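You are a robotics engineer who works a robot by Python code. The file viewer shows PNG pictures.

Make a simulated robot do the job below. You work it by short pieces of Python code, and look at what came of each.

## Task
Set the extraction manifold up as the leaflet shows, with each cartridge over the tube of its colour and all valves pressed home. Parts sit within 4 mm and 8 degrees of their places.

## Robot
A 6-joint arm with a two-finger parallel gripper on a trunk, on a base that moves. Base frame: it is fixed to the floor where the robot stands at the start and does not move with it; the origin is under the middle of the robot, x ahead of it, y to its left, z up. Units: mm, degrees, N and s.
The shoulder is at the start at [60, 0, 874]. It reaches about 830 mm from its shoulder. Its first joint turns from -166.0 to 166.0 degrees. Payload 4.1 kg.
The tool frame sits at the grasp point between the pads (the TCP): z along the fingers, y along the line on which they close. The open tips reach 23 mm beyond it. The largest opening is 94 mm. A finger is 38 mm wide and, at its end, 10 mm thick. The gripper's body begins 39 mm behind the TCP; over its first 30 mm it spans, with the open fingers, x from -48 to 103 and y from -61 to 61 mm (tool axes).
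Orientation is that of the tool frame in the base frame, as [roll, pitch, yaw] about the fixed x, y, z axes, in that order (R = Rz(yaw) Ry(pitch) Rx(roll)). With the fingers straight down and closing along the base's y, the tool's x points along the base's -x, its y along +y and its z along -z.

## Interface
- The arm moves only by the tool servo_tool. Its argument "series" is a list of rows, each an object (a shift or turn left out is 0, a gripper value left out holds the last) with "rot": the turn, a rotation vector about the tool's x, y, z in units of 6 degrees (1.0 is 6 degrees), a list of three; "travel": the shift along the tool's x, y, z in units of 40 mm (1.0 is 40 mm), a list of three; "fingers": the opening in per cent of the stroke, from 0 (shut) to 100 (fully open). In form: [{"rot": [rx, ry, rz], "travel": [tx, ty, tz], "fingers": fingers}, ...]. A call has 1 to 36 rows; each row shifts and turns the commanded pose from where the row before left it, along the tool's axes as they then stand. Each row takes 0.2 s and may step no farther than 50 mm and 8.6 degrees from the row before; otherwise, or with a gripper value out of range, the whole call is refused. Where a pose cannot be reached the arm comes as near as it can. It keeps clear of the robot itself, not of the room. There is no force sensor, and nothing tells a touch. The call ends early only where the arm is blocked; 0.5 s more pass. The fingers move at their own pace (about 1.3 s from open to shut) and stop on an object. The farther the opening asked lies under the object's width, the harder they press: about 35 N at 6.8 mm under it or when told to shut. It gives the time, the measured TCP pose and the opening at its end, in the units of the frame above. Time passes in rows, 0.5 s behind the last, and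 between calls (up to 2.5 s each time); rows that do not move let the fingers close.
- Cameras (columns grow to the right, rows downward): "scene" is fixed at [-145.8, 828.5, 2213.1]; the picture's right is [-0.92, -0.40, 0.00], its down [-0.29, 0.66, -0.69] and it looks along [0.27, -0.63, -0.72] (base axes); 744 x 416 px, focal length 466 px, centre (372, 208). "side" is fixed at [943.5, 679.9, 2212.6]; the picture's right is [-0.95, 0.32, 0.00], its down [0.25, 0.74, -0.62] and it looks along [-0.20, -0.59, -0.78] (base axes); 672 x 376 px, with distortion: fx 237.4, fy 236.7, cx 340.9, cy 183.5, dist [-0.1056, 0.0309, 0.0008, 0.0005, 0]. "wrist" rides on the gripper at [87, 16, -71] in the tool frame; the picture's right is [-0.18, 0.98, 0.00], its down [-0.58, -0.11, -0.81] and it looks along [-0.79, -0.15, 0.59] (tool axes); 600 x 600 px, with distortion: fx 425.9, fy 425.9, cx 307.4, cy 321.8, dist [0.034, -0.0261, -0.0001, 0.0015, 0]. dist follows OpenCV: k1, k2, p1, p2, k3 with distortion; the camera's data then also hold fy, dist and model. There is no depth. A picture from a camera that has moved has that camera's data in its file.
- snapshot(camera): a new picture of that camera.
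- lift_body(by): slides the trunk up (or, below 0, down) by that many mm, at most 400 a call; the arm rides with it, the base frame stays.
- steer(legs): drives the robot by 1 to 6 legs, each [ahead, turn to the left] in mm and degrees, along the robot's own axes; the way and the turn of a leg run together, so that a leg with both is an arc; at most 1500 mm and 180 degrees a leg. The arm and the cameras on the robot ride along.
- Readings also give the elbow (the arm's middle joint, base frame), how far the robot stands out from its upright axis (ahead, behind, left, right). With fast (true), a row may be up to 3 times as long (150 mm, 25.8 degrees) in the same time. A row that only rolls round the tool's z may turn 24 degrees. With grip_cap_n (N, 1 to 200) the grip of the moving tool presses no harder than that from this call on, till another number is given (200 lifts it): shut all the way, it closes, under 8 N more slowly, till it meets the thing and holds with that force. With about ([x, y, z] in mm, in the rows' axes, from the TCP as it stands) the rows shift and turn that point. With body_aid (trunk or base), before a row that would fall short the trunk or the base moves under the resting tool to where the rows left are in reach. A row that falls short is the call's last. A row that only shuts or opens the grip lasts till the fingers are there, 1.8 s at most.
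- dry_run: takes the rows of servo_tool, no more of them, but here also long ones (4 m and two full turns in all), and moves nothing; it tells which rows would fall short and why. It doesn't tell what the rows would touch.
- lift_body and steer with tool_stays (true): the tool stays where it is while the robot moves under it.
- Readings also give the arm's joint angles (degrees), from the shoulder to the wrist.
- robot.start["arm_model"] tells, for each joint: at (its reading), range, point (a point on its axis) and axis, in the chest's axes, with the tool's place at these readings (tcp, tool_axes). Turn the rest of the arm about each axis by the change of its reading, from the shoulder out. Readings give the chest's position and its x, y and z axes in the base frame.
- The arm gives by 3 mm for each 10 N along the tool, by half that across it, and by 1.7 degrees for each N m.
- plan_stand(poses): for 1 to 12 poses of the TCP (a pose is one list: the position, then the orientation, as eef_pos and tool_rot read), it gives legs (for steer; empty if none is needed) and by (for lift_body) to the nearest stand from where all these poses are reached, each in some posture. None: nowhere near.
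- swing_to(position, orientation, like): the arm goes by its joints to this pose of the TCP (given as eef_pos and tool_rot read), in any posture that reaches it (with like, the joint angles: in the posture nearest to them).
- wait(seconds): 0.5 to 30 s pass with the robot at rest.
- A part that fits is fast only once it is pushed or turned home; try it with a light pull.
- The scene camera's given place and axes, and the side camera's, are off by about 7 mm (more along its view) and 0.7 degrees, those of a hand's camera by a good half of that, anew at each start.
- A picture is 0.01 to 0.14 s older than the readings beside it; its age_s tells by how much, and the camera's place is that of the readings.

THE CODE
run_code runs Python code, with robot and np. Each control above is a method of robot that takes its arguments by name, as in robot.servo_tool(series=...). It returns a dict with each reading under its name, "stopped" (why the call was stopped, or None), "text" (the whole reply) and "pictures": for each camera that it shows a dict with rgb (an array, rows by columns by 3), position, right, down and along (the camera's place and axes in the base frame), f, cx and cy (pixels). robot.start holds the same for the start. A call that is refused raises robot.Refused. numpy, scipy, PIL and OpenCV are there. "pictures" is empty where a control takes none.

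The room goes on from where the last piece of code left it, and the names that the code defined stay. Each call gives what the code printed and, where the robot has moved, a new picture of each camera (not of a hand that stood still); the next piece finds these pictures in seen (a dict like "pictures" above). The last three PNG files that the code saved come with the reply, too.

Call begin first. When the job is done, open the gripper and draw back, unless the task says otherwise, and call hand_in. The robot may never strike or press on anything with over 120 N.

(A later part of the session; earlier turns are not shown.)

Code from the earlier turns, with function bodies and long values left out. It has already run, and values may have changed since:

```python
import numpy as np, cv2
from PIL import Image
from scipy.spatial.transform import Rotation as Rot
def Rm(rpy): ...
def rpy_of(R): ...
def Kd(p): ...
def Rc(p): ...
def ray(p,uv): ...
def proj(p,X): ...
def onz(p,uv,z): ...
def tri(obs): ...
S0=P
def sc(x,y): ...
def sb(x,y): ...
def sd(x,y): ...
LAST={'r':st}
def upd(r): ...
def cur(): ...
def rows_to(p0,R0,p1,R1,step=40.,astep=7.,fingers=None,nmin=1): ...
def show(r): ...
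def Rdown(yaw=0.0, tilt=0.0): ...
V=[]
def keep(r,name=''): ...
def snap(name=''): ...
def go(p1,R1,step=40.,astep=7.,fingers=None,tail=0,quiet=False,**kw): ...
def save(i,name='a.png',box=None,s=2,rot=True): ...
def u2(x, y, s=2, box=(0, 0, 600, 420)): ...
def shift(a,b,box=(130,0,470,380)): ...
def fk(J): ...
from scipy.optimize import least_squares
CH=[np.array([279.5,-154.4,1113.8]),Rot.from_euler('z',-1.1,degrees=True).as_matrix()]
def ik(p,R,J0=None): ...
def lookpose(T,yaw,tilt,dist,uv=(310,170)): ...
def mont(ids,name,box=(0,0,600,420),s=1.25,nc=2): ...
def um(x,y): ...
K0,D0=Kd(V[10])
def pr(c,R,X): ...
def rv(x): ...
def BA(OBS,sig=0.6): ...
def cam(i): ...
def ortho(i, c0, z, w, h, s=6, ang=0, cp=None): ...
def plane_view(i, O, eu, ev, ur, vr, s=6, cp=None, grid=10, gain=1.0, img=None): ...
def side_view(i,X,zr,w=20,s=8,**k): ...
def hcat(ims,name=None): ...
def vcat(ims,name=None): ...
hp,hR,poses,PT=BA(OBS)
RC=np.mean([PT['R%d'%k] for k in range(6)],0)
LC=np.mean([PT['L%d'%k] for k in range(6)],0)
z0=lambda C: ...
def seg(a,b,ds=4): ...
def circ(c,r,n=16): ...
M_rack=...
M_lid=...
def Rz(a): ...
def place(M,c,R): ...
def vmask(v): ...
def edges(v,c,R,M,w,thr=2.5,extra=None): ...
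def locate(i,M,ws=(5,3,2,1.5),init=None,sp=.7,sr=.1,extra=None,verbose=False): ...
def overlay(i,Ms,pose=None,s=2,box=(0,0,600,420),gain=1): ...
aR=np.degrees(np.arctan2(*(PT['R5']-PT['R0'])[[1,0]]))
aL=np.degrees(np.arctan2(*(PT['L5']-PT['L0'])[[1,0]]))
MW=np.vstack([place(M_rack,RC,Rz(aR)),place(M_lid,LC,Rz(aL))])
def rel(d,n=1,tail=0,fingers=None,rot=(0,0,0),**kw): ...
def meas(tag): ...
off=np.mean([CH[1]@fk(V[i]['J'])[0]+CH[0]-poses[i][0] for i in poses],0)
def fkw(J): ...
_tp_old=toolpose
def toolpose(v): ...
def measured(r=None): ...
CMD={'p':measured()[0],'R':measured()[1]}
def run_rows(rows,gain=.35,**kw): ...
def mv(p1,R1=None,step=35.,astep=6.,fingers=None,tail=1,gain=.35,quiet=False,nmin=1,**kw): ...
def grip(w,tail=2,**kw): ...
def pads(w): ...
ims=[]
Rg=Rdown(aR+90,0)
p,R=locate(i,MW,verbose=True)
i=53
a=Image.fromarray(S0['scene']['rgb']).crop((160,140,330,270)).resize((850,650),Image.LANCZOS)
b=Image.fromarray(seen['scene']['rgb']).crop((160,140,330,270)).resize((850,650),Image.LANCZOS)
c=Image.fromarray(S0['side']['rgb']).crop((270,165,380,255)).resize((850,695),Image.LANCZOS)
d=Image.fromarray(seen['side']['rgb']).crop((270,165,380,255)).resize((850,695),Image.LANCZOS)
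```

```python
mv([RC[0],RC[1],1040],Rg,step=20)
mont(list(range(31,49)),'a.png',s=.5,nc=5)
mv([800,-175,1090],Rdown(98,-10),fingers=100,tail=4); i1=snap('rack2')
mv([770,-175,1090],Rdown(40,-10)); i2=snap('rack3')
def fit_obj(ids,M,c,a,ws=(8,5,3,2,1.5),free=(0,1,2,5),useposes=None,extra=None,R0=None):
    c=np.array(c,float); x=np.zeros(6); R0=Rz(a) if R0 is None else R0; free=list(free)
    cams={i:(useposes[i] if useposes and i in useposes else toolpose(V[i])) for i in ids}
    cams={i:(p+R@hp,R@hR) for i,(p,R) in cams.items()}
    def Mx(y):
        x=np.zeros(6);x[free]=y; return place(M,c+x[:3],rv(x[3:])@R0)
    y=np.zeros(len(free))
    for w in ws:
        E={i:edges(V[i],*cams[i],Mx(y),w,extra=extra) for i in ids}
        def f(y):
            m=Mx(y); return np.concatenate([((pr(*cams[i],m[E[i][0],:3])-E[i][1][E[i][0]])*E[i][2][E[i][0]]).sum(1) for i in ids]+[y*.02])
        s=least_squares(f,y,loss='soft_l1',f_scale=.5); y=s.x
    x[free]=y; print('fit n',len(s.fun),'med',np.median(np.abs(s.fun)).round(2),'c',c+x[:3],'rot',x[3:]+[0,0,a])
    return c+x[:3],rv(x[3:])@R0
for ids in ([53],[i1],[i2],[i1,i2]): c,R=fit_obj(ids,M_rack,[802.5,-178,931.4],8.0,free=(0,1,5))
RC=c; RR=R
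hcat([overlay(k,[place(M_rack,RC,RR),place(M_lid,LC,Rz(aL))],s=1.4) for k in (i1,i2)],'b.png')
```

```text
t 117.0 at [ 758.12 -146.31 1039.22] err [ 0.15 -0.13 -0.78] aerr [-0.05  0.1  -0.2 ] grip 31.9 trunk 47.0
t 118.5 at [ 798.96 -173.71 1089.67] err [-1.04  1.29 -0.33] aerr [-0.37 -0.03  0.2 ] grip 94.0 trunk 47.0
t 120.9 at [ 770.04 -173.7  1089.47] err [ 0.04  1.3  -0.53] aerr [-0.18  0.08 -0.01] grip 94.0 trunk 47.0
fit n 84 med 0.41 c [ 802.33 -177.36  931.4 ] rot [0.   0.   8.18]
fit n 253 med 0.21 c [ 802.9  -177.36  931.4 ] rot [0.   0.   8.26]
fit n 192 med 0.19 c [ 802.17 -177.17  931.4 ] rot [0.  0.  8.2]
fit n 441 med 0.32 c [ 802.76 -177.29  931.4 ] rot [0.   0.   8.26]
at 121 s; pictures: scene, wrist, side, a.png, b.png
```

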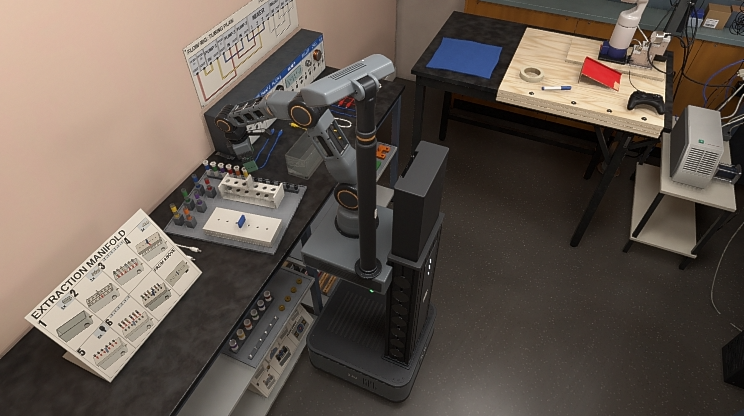

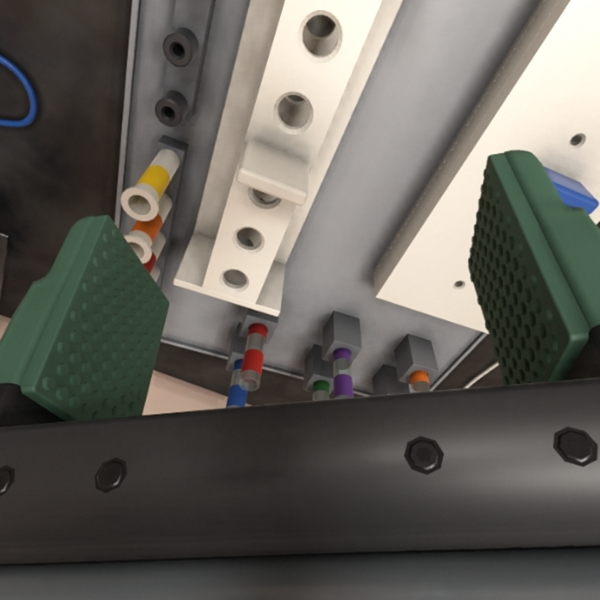

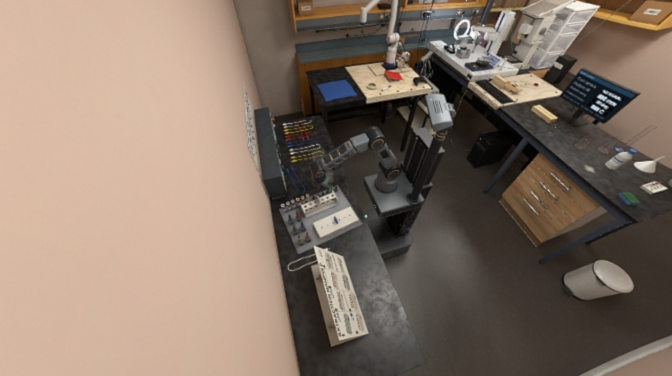

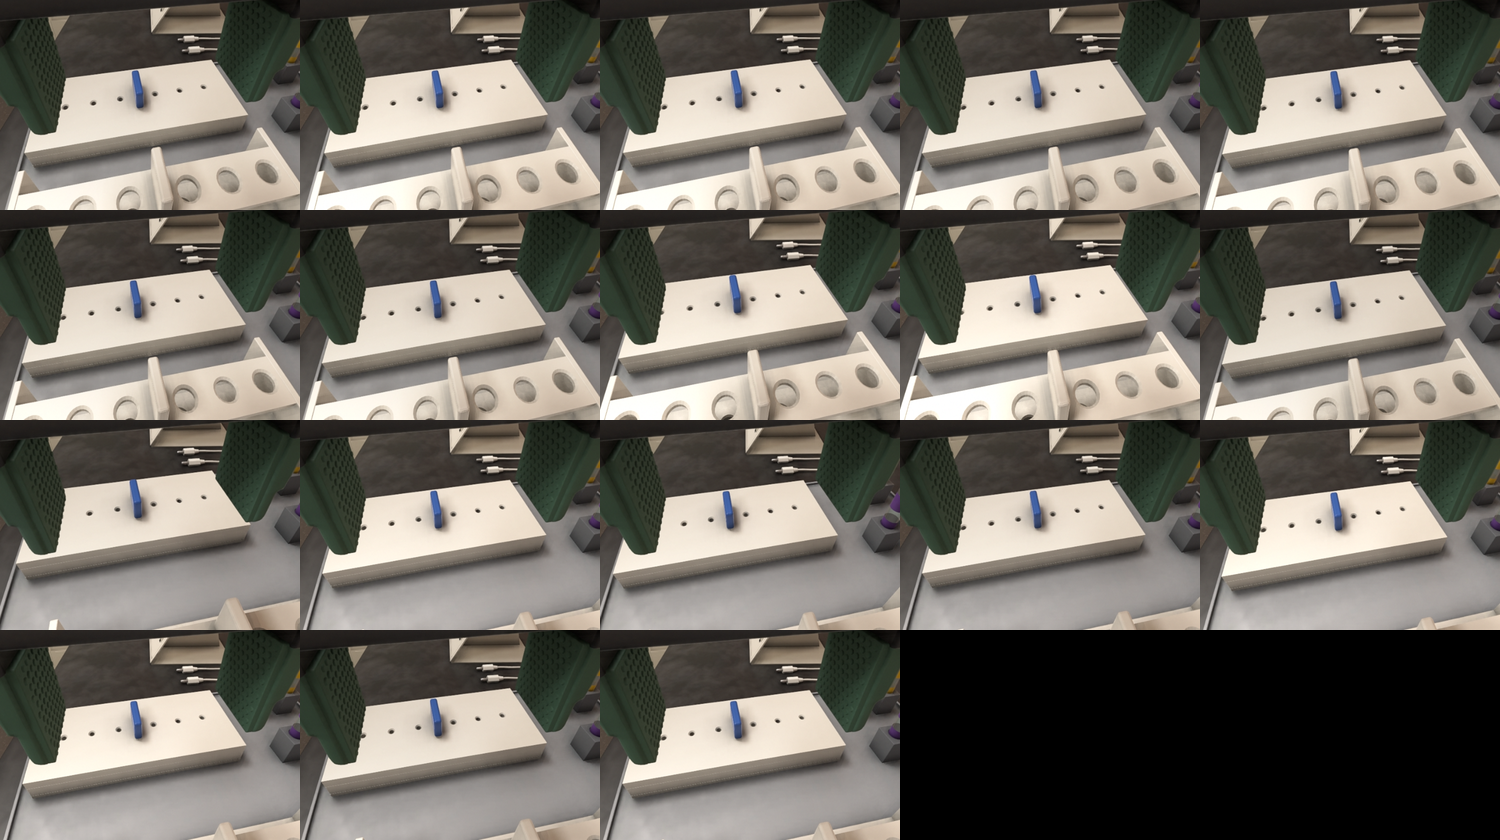

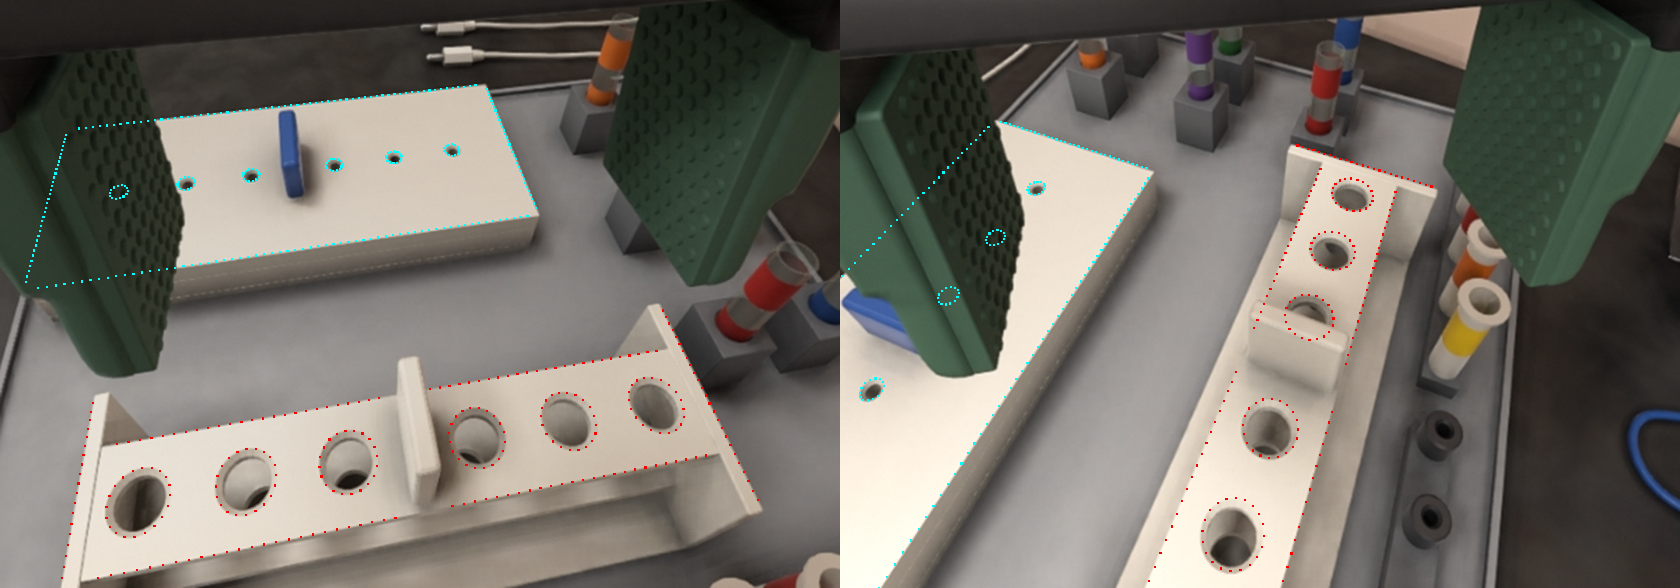

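```python
RC=np.array([802.6,-177.3,931.4]); aR=8.23; Rg=Rdown(aR+90,0)
mv([RC[0],RC[1],1060],Rg,fingers=34); mv([RC[0],RC[1],1002],Rg,step=20,tail=3)
i=snap('rack above'); c,R=fit_obj([i],M_rack,RC,aR,free=(0,1,5))
overlay(i,[place(M_rack,RC,Rz(aR))]).save('a.png')
```

```text
t 123.2 at [ 803.21 -177.16 1059.91] err [ 0.61  0.14 -0.09] aerr [ 0.04 -0.16 -0.1 ] grip 32.4 trunk 47.0
t 124.4 at [ 802.27 -177.61 1002.44] err [-0.33 -0.31  0.44] aerr [ 0.04 -0.16 -0.1 ] grip 32.4 trunk 47.0
fit n 194 med 0.32 c [ 802.45 -177.23  931.4 ] rot [0.   0.   8.26]
at 124 s; pictures: scene, wrist, side, a.png
```

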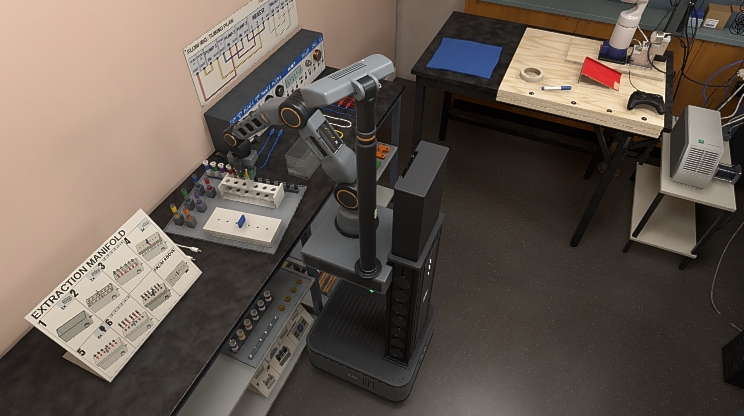

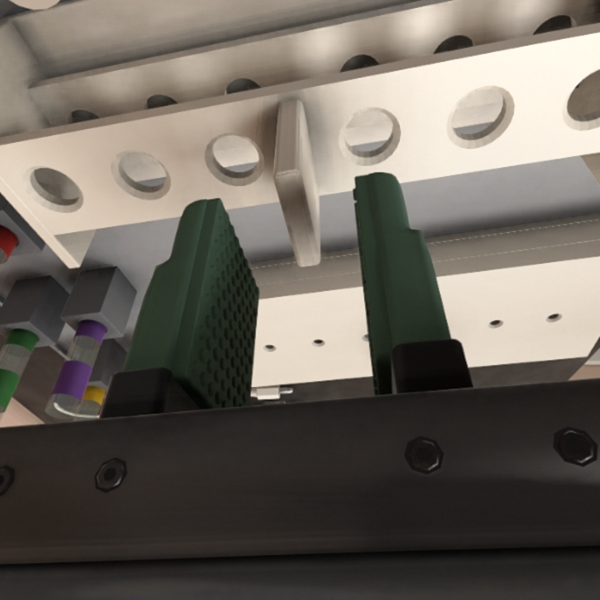

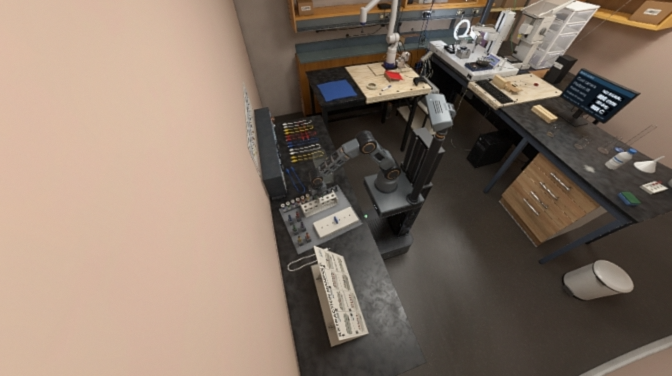

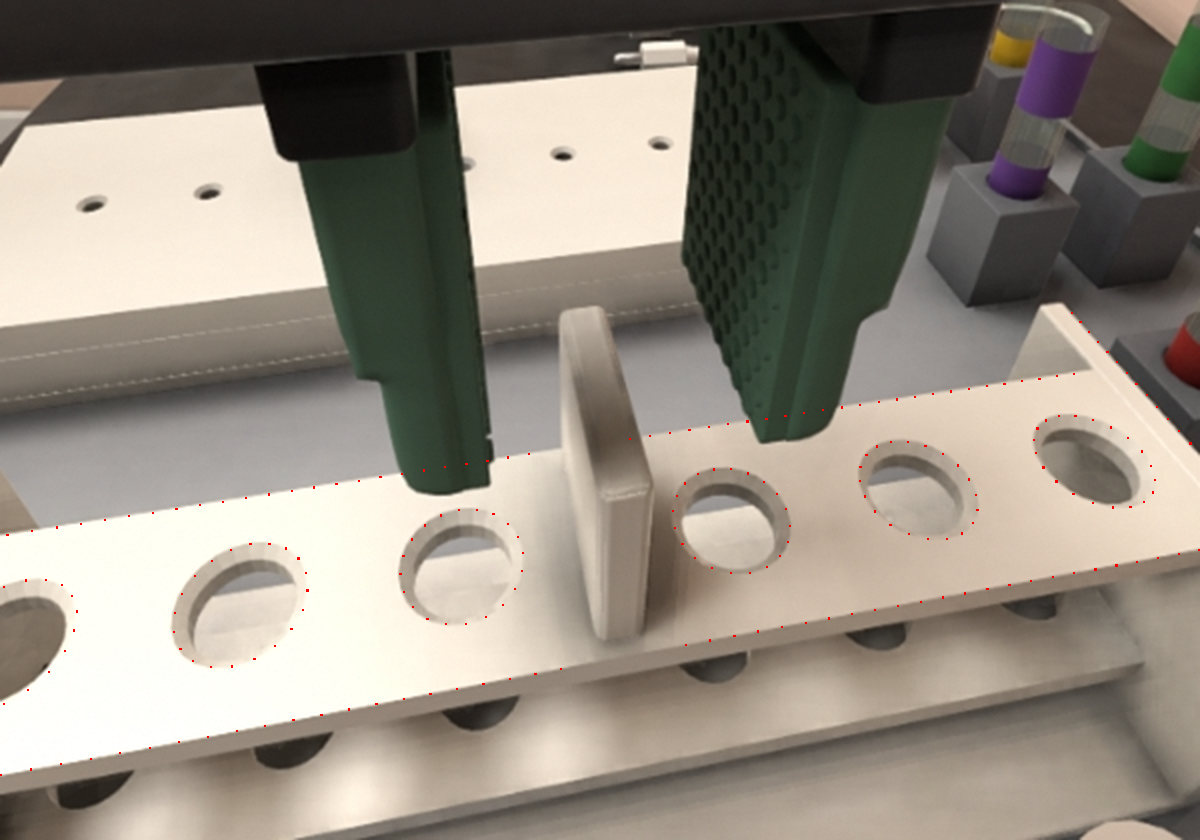

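```python
mv([RC[0],RC[1],959.5],Rg,step=12)
i=snap('rack at'); c,R=fit_obj([i],M_rack,RC,aR,free=(0,1,5))
if np.linalg.norm(c-RC)<2:
    grip(0,tail=3)
    i=snap('rack gripped')
    ID=(np.zeros(3),np.eye(3))
    def inhand(i,M,c0,R0,free=(0,1,2,3,4,5),**k): return fit_obj([i],M,c0,0,free=free,useposes={i:ID},R0=R0,**k)
    p,R=toolpose(V[i]); hc,hRo=inhand(i,M_rack,R.T@(RC-p),R.T@Rz(aR))
    mv([RC[0],RC[1],990],Rg,step=8,tail=2)
    i=snap('rack lifted'); hc,hRo=inhand(i,M_rack,hc,hRo); print(hc,np.degrees(Rot.from_matrix(Rdown(90,0)@hRo).as_rotvec()))
    overlay(i,[place(M_rack,hc,hRo)],ID).save('a.png')
```

```text
t 125.7 at [ 802.08 -178.38  958.86] err [-0.52 -1.08 -0.64] aerr [ 0.04 -0.09 -0.17] grip 32.4 trunk 47.0
fit n 119 med 0.2 c [ 802.06 -177.67  931.4 ] rot [0.  0.  8.2]
grip 7.8 t 127.3 e [-0.26 -0.64 -0.07]
fit n 146 med 0.17 c [-0.25  0.26 27.87] rot [-0.21 -0.02 -0.08]
t 128.8 at [ 803.63 -177.74  990.71] err [ 1.03 -0.44  0.71] aerr [-0.03 -0.07 -0.1 ] grip 7.8 trunk 47.0
fit n 146 med 0.17 c [-0.23  0.24 27.85] rot [ 0.02 -0.02  0.  ]
[-0.23  0.24 27.85] [0.08 0.2  0.17]
at 129 s; pictures: scene, wrist, side, a.png
```

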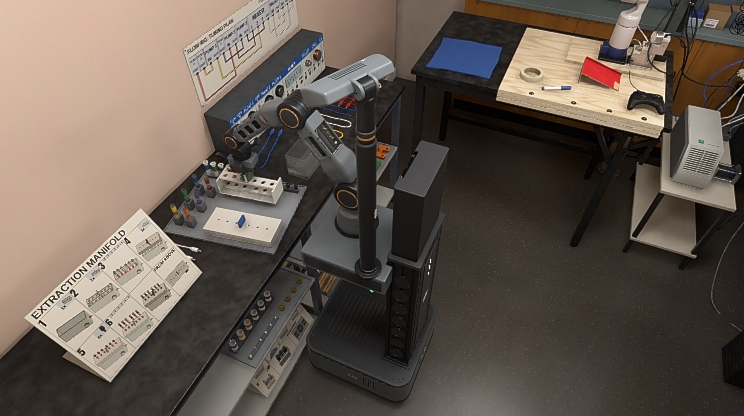

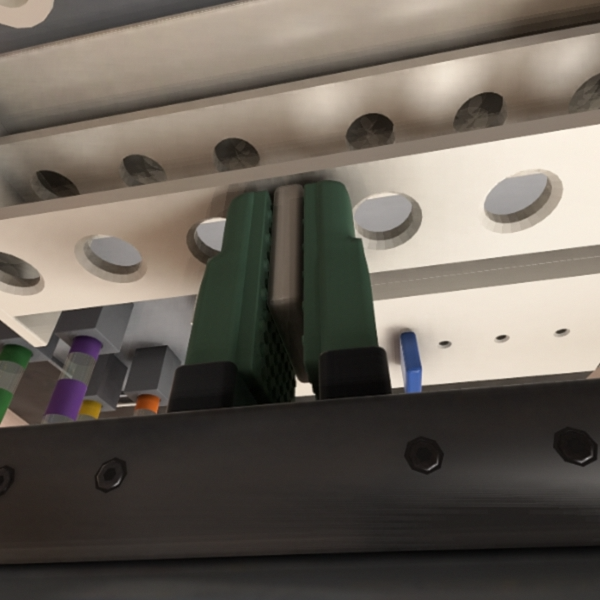

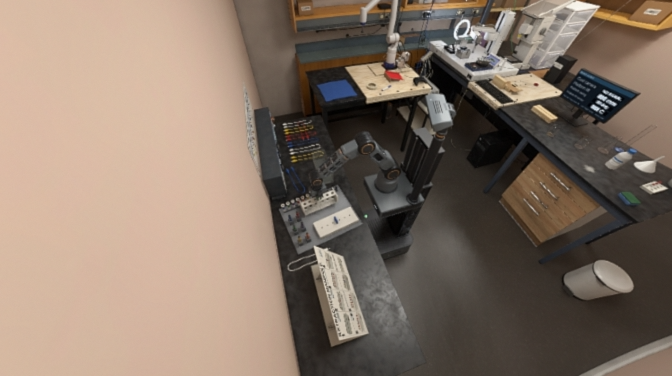

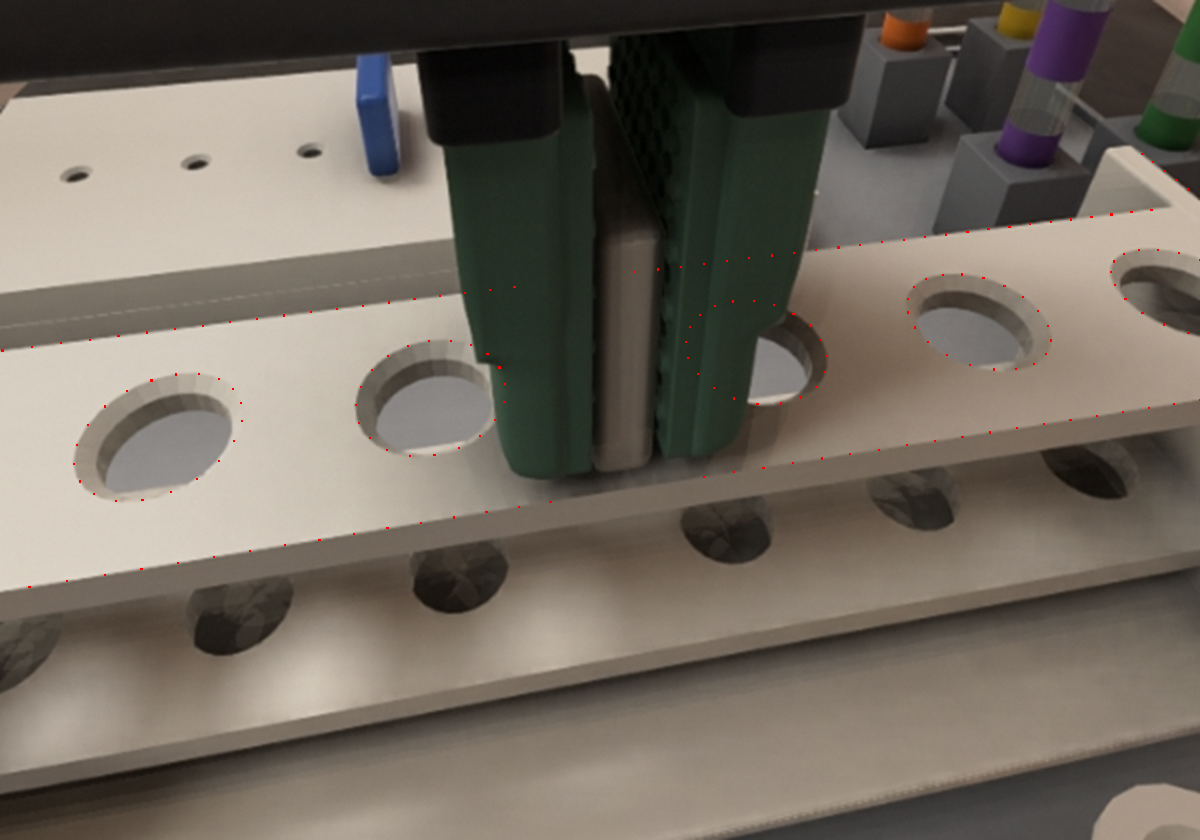

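```python
TK=np.array([695.5,-472.3,962.]); aT=-90.8; RT=Rz(aT)
M_tank=np.vstack([seg([-118,48.3,0],[118,48.3,0])]+[seg([s*126,-42,0],[s*126,42,0],3) for s in (-1,1)])
for ids in ([22,23,24,27],[25,26]): fit_obj(ids,M_tank,TK,aT,ws=(3,2,1.5),free=(0,1,5),useposes=poses)
mv([RC[0],RC[1],1110],Rg,step=20)
Rt=Rdown(aT+90,0)
mv([600,-440,1110],Rt,step=22,astep=5)
mv([590,TK[1],1085],Rt,step=20,tail=3)
i=snap('tank check'); hc,hRo=inhand(i,M_rack,hc,hRo)
overlay(i,[place(M_tank,TK,RT)],gain=1.6).save('a.png')
a=Image.fromarray(S0['scene']['rgb']).crop((270,110,360,190)).resize((720,640),Image.LANCZOS)
b=Image.fromarray(robot.snapshot(camera='scene')['pictures']['scene']['rgb']).crop((270,110,360,190)).resize((720,640),Image.LANCZOS)
hcat([a,b],'b.png')
```

```text
fit n 311 med 0.24 c [ 695.34 -472.23  962.  ] rot [  0.     0.   -90.66]
fit n 166 med 0.45 c [ 695.52 -472.38  962.  ] rot [  0.     0.   -90.65]
t 130.4 at [ 802.53 -177.77 1113.28] err [-0.07 -0.47  3.28] aerr [-0.04 -0.13 -0.03] grip 7.8 trunk 47.0
t 134.9 at [ 601.32 -441.24 1107.77] err [ 1.32 -1.24 -2.23] aerr [0.14 0.28 0.22] grip 7.8 trunk 47.0
t 136.2 at [ 591.85 -473.07 1084.98] err [ 1.85 -0.77 -0.02] aerr [-0.3   0.08 -0.03] grip 7.8 trunk 47.0
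fit n 128 med 0.19 c [-0.2   0.24 27.81] rot [0.05 0.02 0.  ]
at 136 s; pictures: scene, wrist, side, a.png, b.png
```

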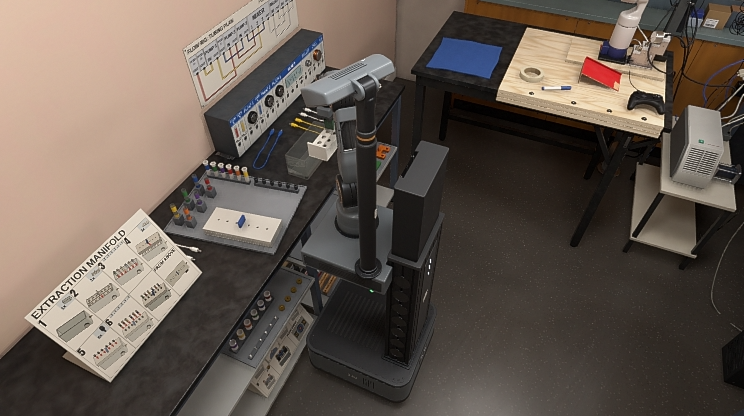

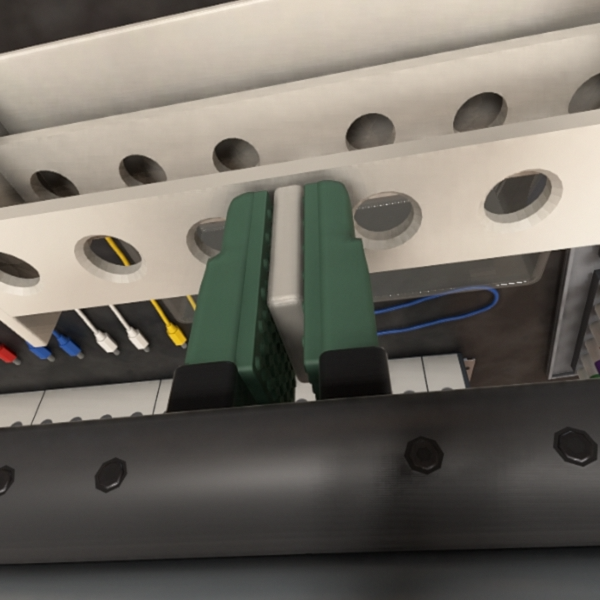

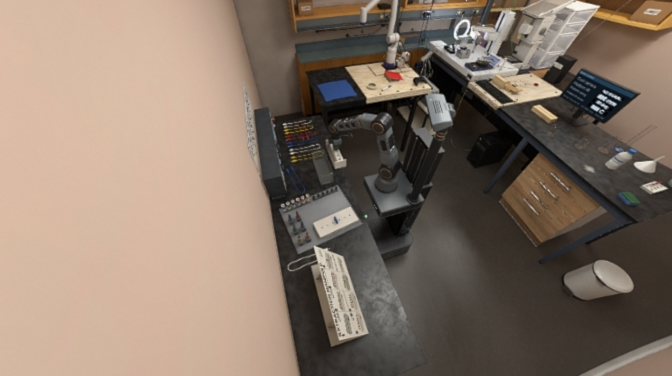

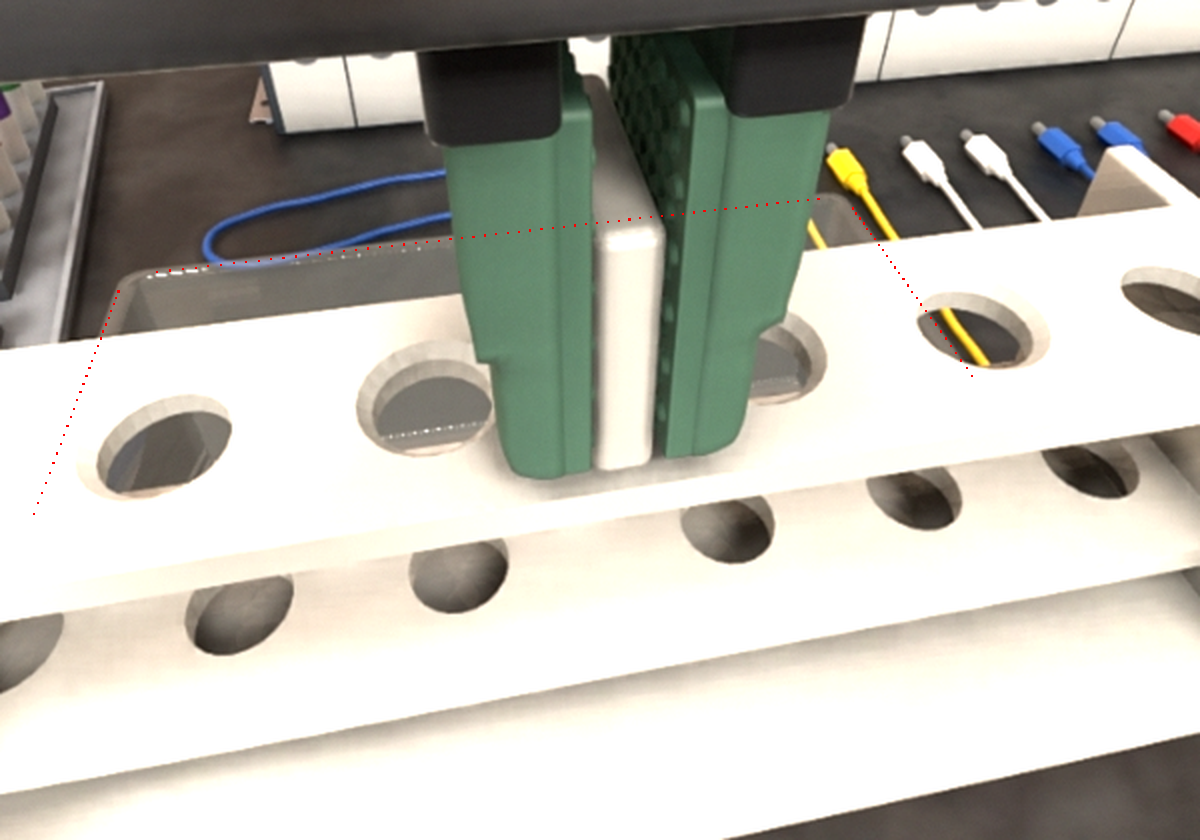

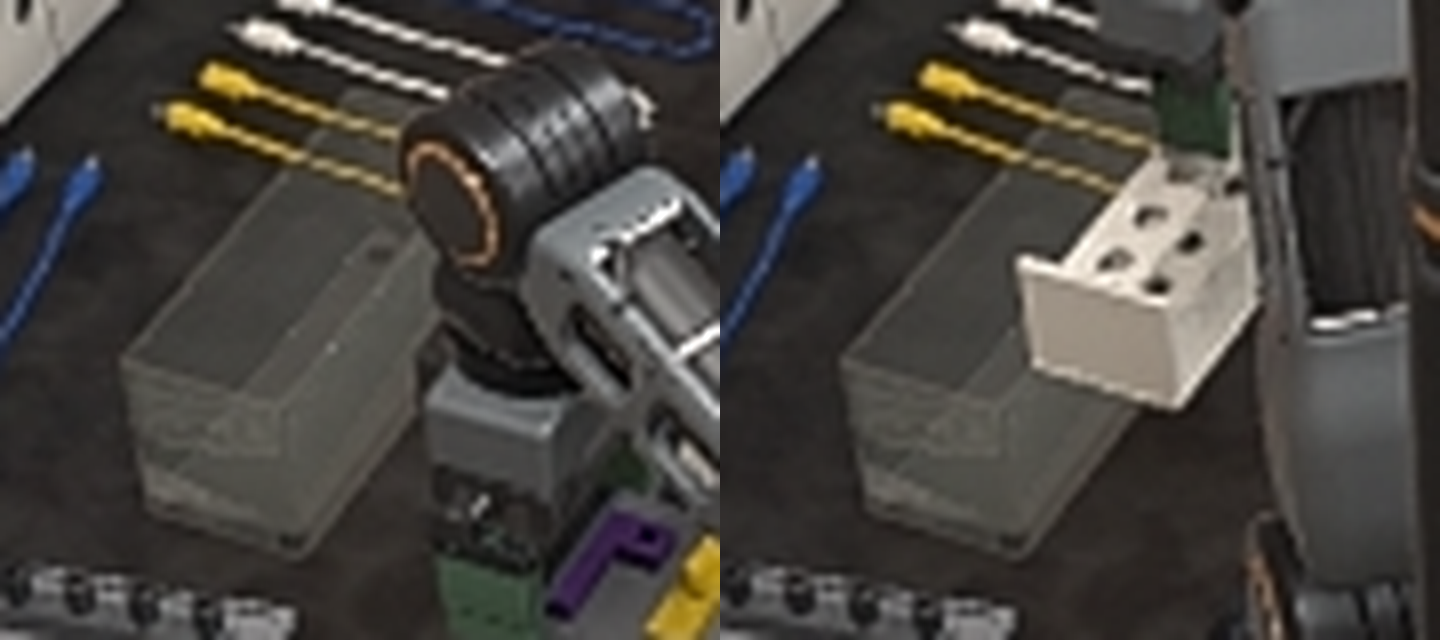

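```python
TK=np.array([695.4,-472.3,962.]); aT=-90.66; RT=Rz(aT); Rt=Rdown(aT+90,0)
def fine(p1,R1=None,tol=.6,atol=.25,n=4,ztol=1.2,quiet=False):
    p1=np.array(p1,float); R1=CMD['R'] if R1 is None else R1
    for k in range(n+1):
        q,Q=measured(); e=q-p1; a=np.degrees(Rot.from_matrix(Q@R1.T).as_rotvec())
        if (np.linalg.norm(e[:2])<tol and abs(e[2])<ztol and np.linalg.norm(a)<atol) or k==n: break
        CMD['p']=CMD['p']+(.7 if k else .5)*(q-CMD['p']); CMD['R']=rv((.7 if k else .5)*np.degrees(Rot.from_matrix(Q@CMD['R'].T).as_rotvec()))@CMD['R']
        mv(p1,R1,tail=1,gain=0,quiet=True)
    if not quiet: print('fine',k,'t',LAST['r']['t'],'err',e,'aerr',a)
    return e
pt=TK-Rt@hc
mv([pt[0],pt[1],1080],Rt,step=18,tail=2)
mv([pt[0],pt[1],1062],Rt,step=10,tail=2); fine([pt[0],pt[1],1062],Rt)
i=snap('over tank')
s1=robot.snapshot(camera='scene')['pictures']['scene']['rgb']
Image.fromarray(s1).crop((270,100,360,190)).resize((900,900),Image.LANCZOS).save('b.png')
overlay(i,[place(M_tank,TK,RT)],gain=1.3).save('a.png')
```

```text
t 137.9 at [ 696.07 -472.25 1078.72] err [ 0.88  0.28 -1.28] aerr [ 0.   -0.12  0.19] grip 7.8 trunk 47.0
t 138.9 at [ 695.26 -473.68 1061.71] err [ 0.07 -1.15 -0.29] aerr [ 0.   -0.12  0.19] grip 7.8 trunk 47.0
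fine 4 t 140.9 err [ 0.55 -0.29 -0.47] aerr [ 0.   -0.12  0.25]
at 141 s; pictures: scene, wrist, side, b.png, a.png
```

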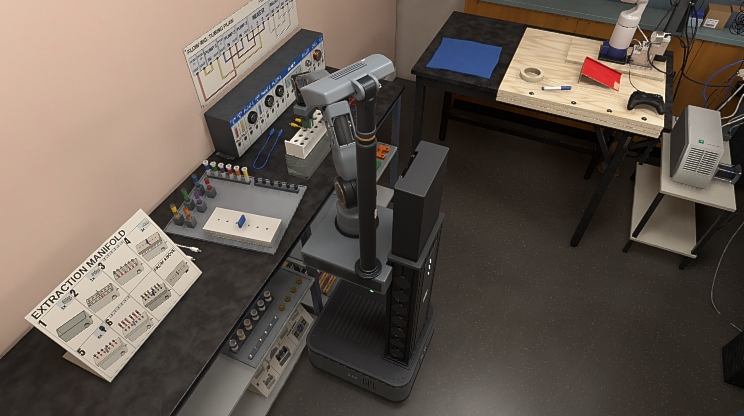

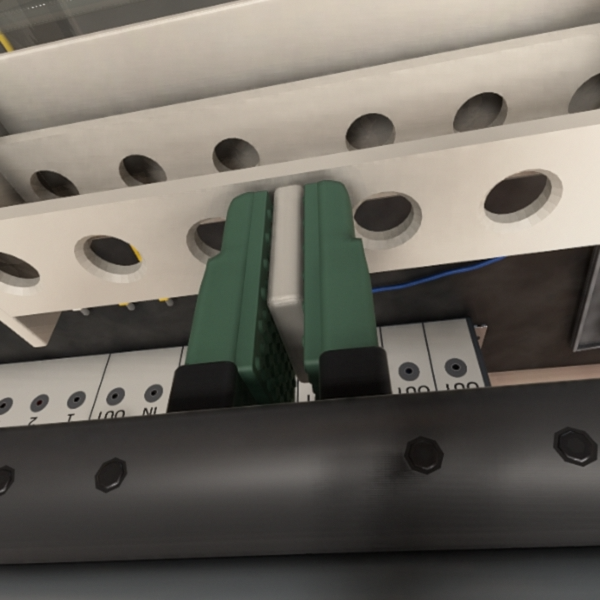

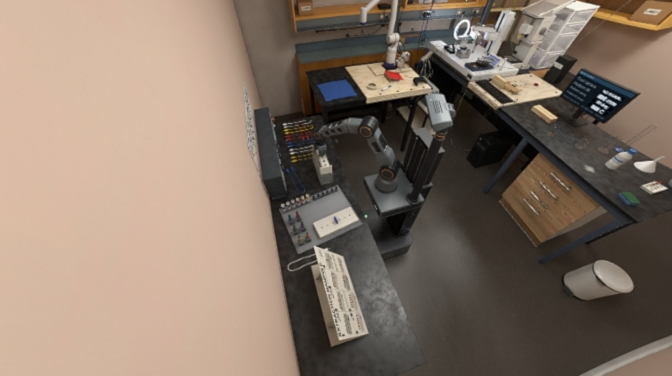

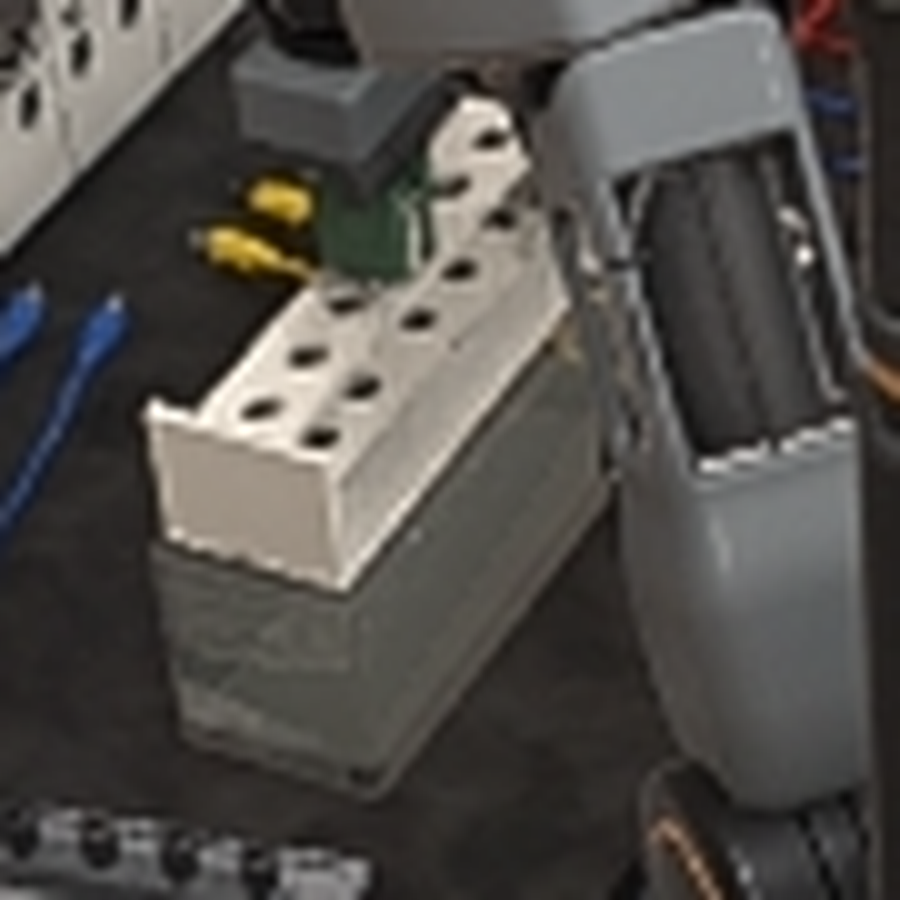

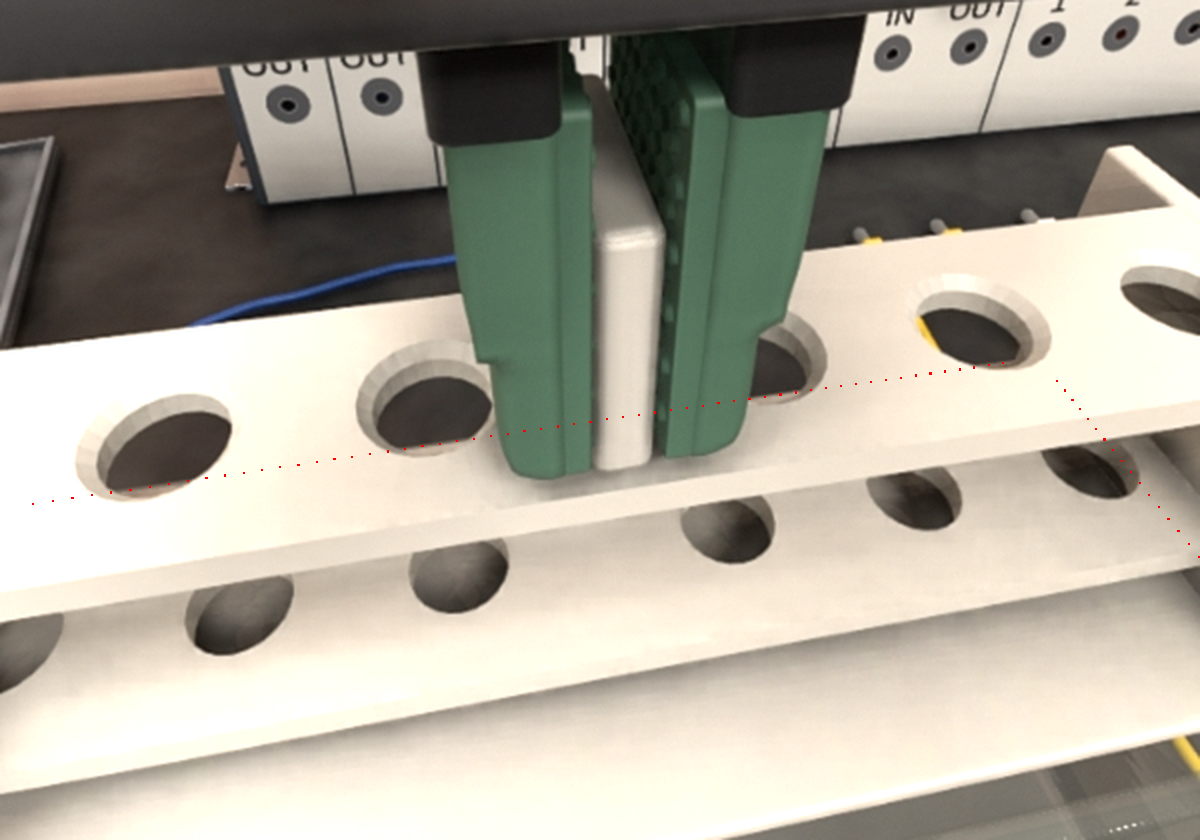

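```python
ok=True
for z,stp in [(1050,4),(1020,8),(985,8),(966,6)]:
    mv([pt[0],pt[1],z],Rt,step=stp,tail=1)
    i=snap('down'); c,R=inhand(i,M_rack,hc,hRo,ws=(4,2,1.5))
    if np.linalg.norm(c-hc)>.7 or abs(LAST['e'][2])>2: ok=False; break
if ok:
    fine([pt[0],pt[1],966],Rt)
    for z in (963,961,959.5,958):
        mv([pt[0],pt[1],z],Rt,gain=0,tail=2)
        i=snap('down'); c,R=inhand(i,M_rack,hc,hRo,ws=(4,2,1.5))
        if np.linalg.norm(c-hc)>.4 or LAST['e'][2]>1.5: break
```

```text
t 142.1 at [ 694.66 -472.81 1050.17] err [-0.53 -0.28  0.17] aerr [ 0.   -0.12  0.19] grip 7.8 trunk 47.0
fit n 127 med 0.2 c [-0.21  0.23 27.81] rot [-0.01  0.01  0.01]
t 143.4 at [ 694.79 -472.38 1019.91] err [-0.4   0.15 -0.09] aerr [ 0.   -0.12  0.25] grip 7.8 trunk 47.0
fit n 125 med 0.17 c [-0.21  0.23 27.81] rot [ 0.01 -0.02  0.03]
t 144.7 at [ 694.79 -471.78  984.78] err [-0.4   0.76 -0.22] aerr [ 0.07 -0.15  0.2 ] grip 7.8 trunk 47.0
fit n 129 med 0.18 c [-0.19  0.22 27.8 ] rot [-0.01  0.03  0.  ]
t 145.9 at [ 694.17 -471.21  965.36] err [-1.03  1.33 -0.64] aerr [ 0.11 -0.1   0.2 ] grip 7.8 trunk 47.0
fit n 130 med 0.19 c [-0.19  0.22 27.8 ] rot [-0.01  0.04  0.01]
fine 3 t 147.3 err [ 0.25 -0.22  0.26] aerr [ 0.04 -0.07  0.15]
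t 148.2 at [ 695.97 -471.9   963.49] err [0.78 0.64 0.49] aerr [0.05 0.01 0.09] grip 7.8 trunk 47.0
fit n 129 med 0.19 c [-0.19  0.22 27.8 ] rot [-0.    0.05  0.02]
t 148.9 at [ 696.16 -472.18  963.24] err [0.96 0.36 2.24] aerr [0.05 0.01 0.19] grip 7.8 trunk 47.0
fit n 130 med 0.19 c [-0.19  0.22 27.8 ] rot [-0.01  0.06  0.02]
at 149 s; pictures: scene, wrist, side
```

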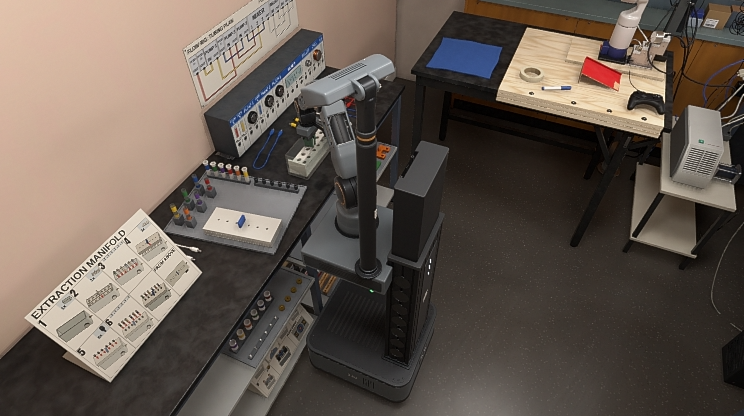

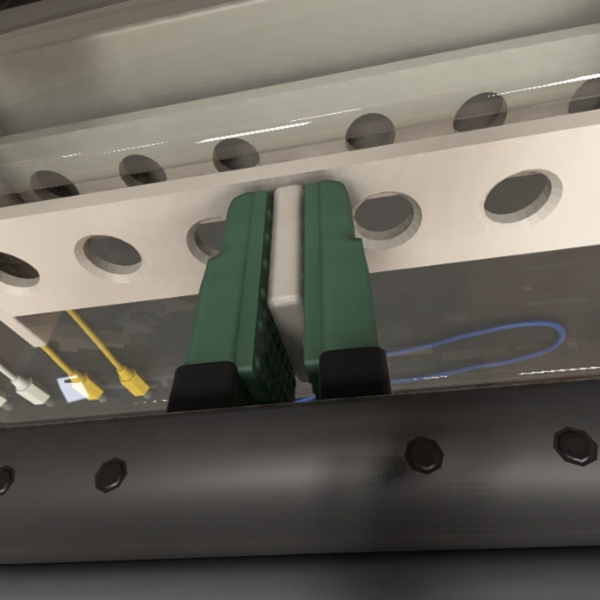

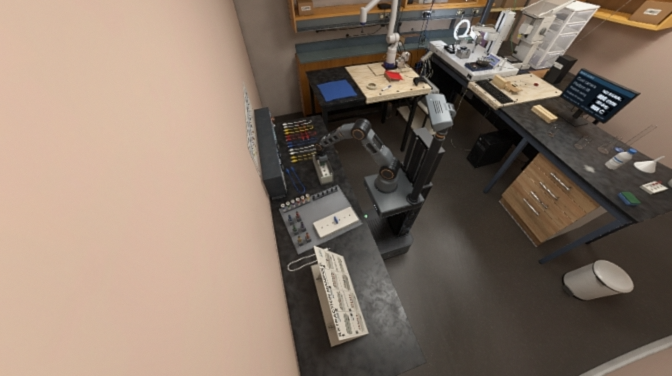

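```python
mv([pt[0],pt[1],959],Rt,gain=0,tail=2)
mv([pt[0],pt[1],962.5],Rt,gain=0,tail=2)
grip(26)
mv([pt[0],pt[1],1030],Rt,step=12,tail=2)
mv([pt[0]-25,pt[1],1075],Rdown(0,-10),fingers=100,tail=4)
i1=snap('rack in'); RC=np.array([TK[0],TK[1],935.5])
c,R=fit_obj([i1],M_rack,RC,aT,free=(0,1,2,3,4,5))
overlay(i1,[place(M_rack,c,R),place(M_tank,TK,RT)]).save('a.png')
```

```text
t 149.6 at [ 696.51 -472.49  963.57] err [1.31 0.04 4.57] aerr [ 0.01 -0.04  0.19] grip 7.8 trunk 47.0
t 150.3 at [ 696.29 -472.3   963.82] err [1.1  0.24 1.32] aerr [ 0.01 -0.04  0.19] grip 7.8 trunk 47.0
grip 25.7 t 151.5 e [0.73 0.18 0.32]
t 153.2 at [ 695.82 -473.27 1031.14] err [ 0.63 -0.74  1.14] aerr [ 0.01 -0.04  0.19] grip 25.7 trunk 47.0
t 154.5 at [ 670.48 -472.74 1074.17] err [ 0.29 -0.21 -0.83] aerr [-0.27  0.08 -0.06] grip 93.9 trunk 47.0
fit n 185 med 0.27 c [ 695.04 -472.9   937.14] rot [ -0.07  -7.23 -90.55]
at 155 s; pictures: scene, wrist, side, a.png
```

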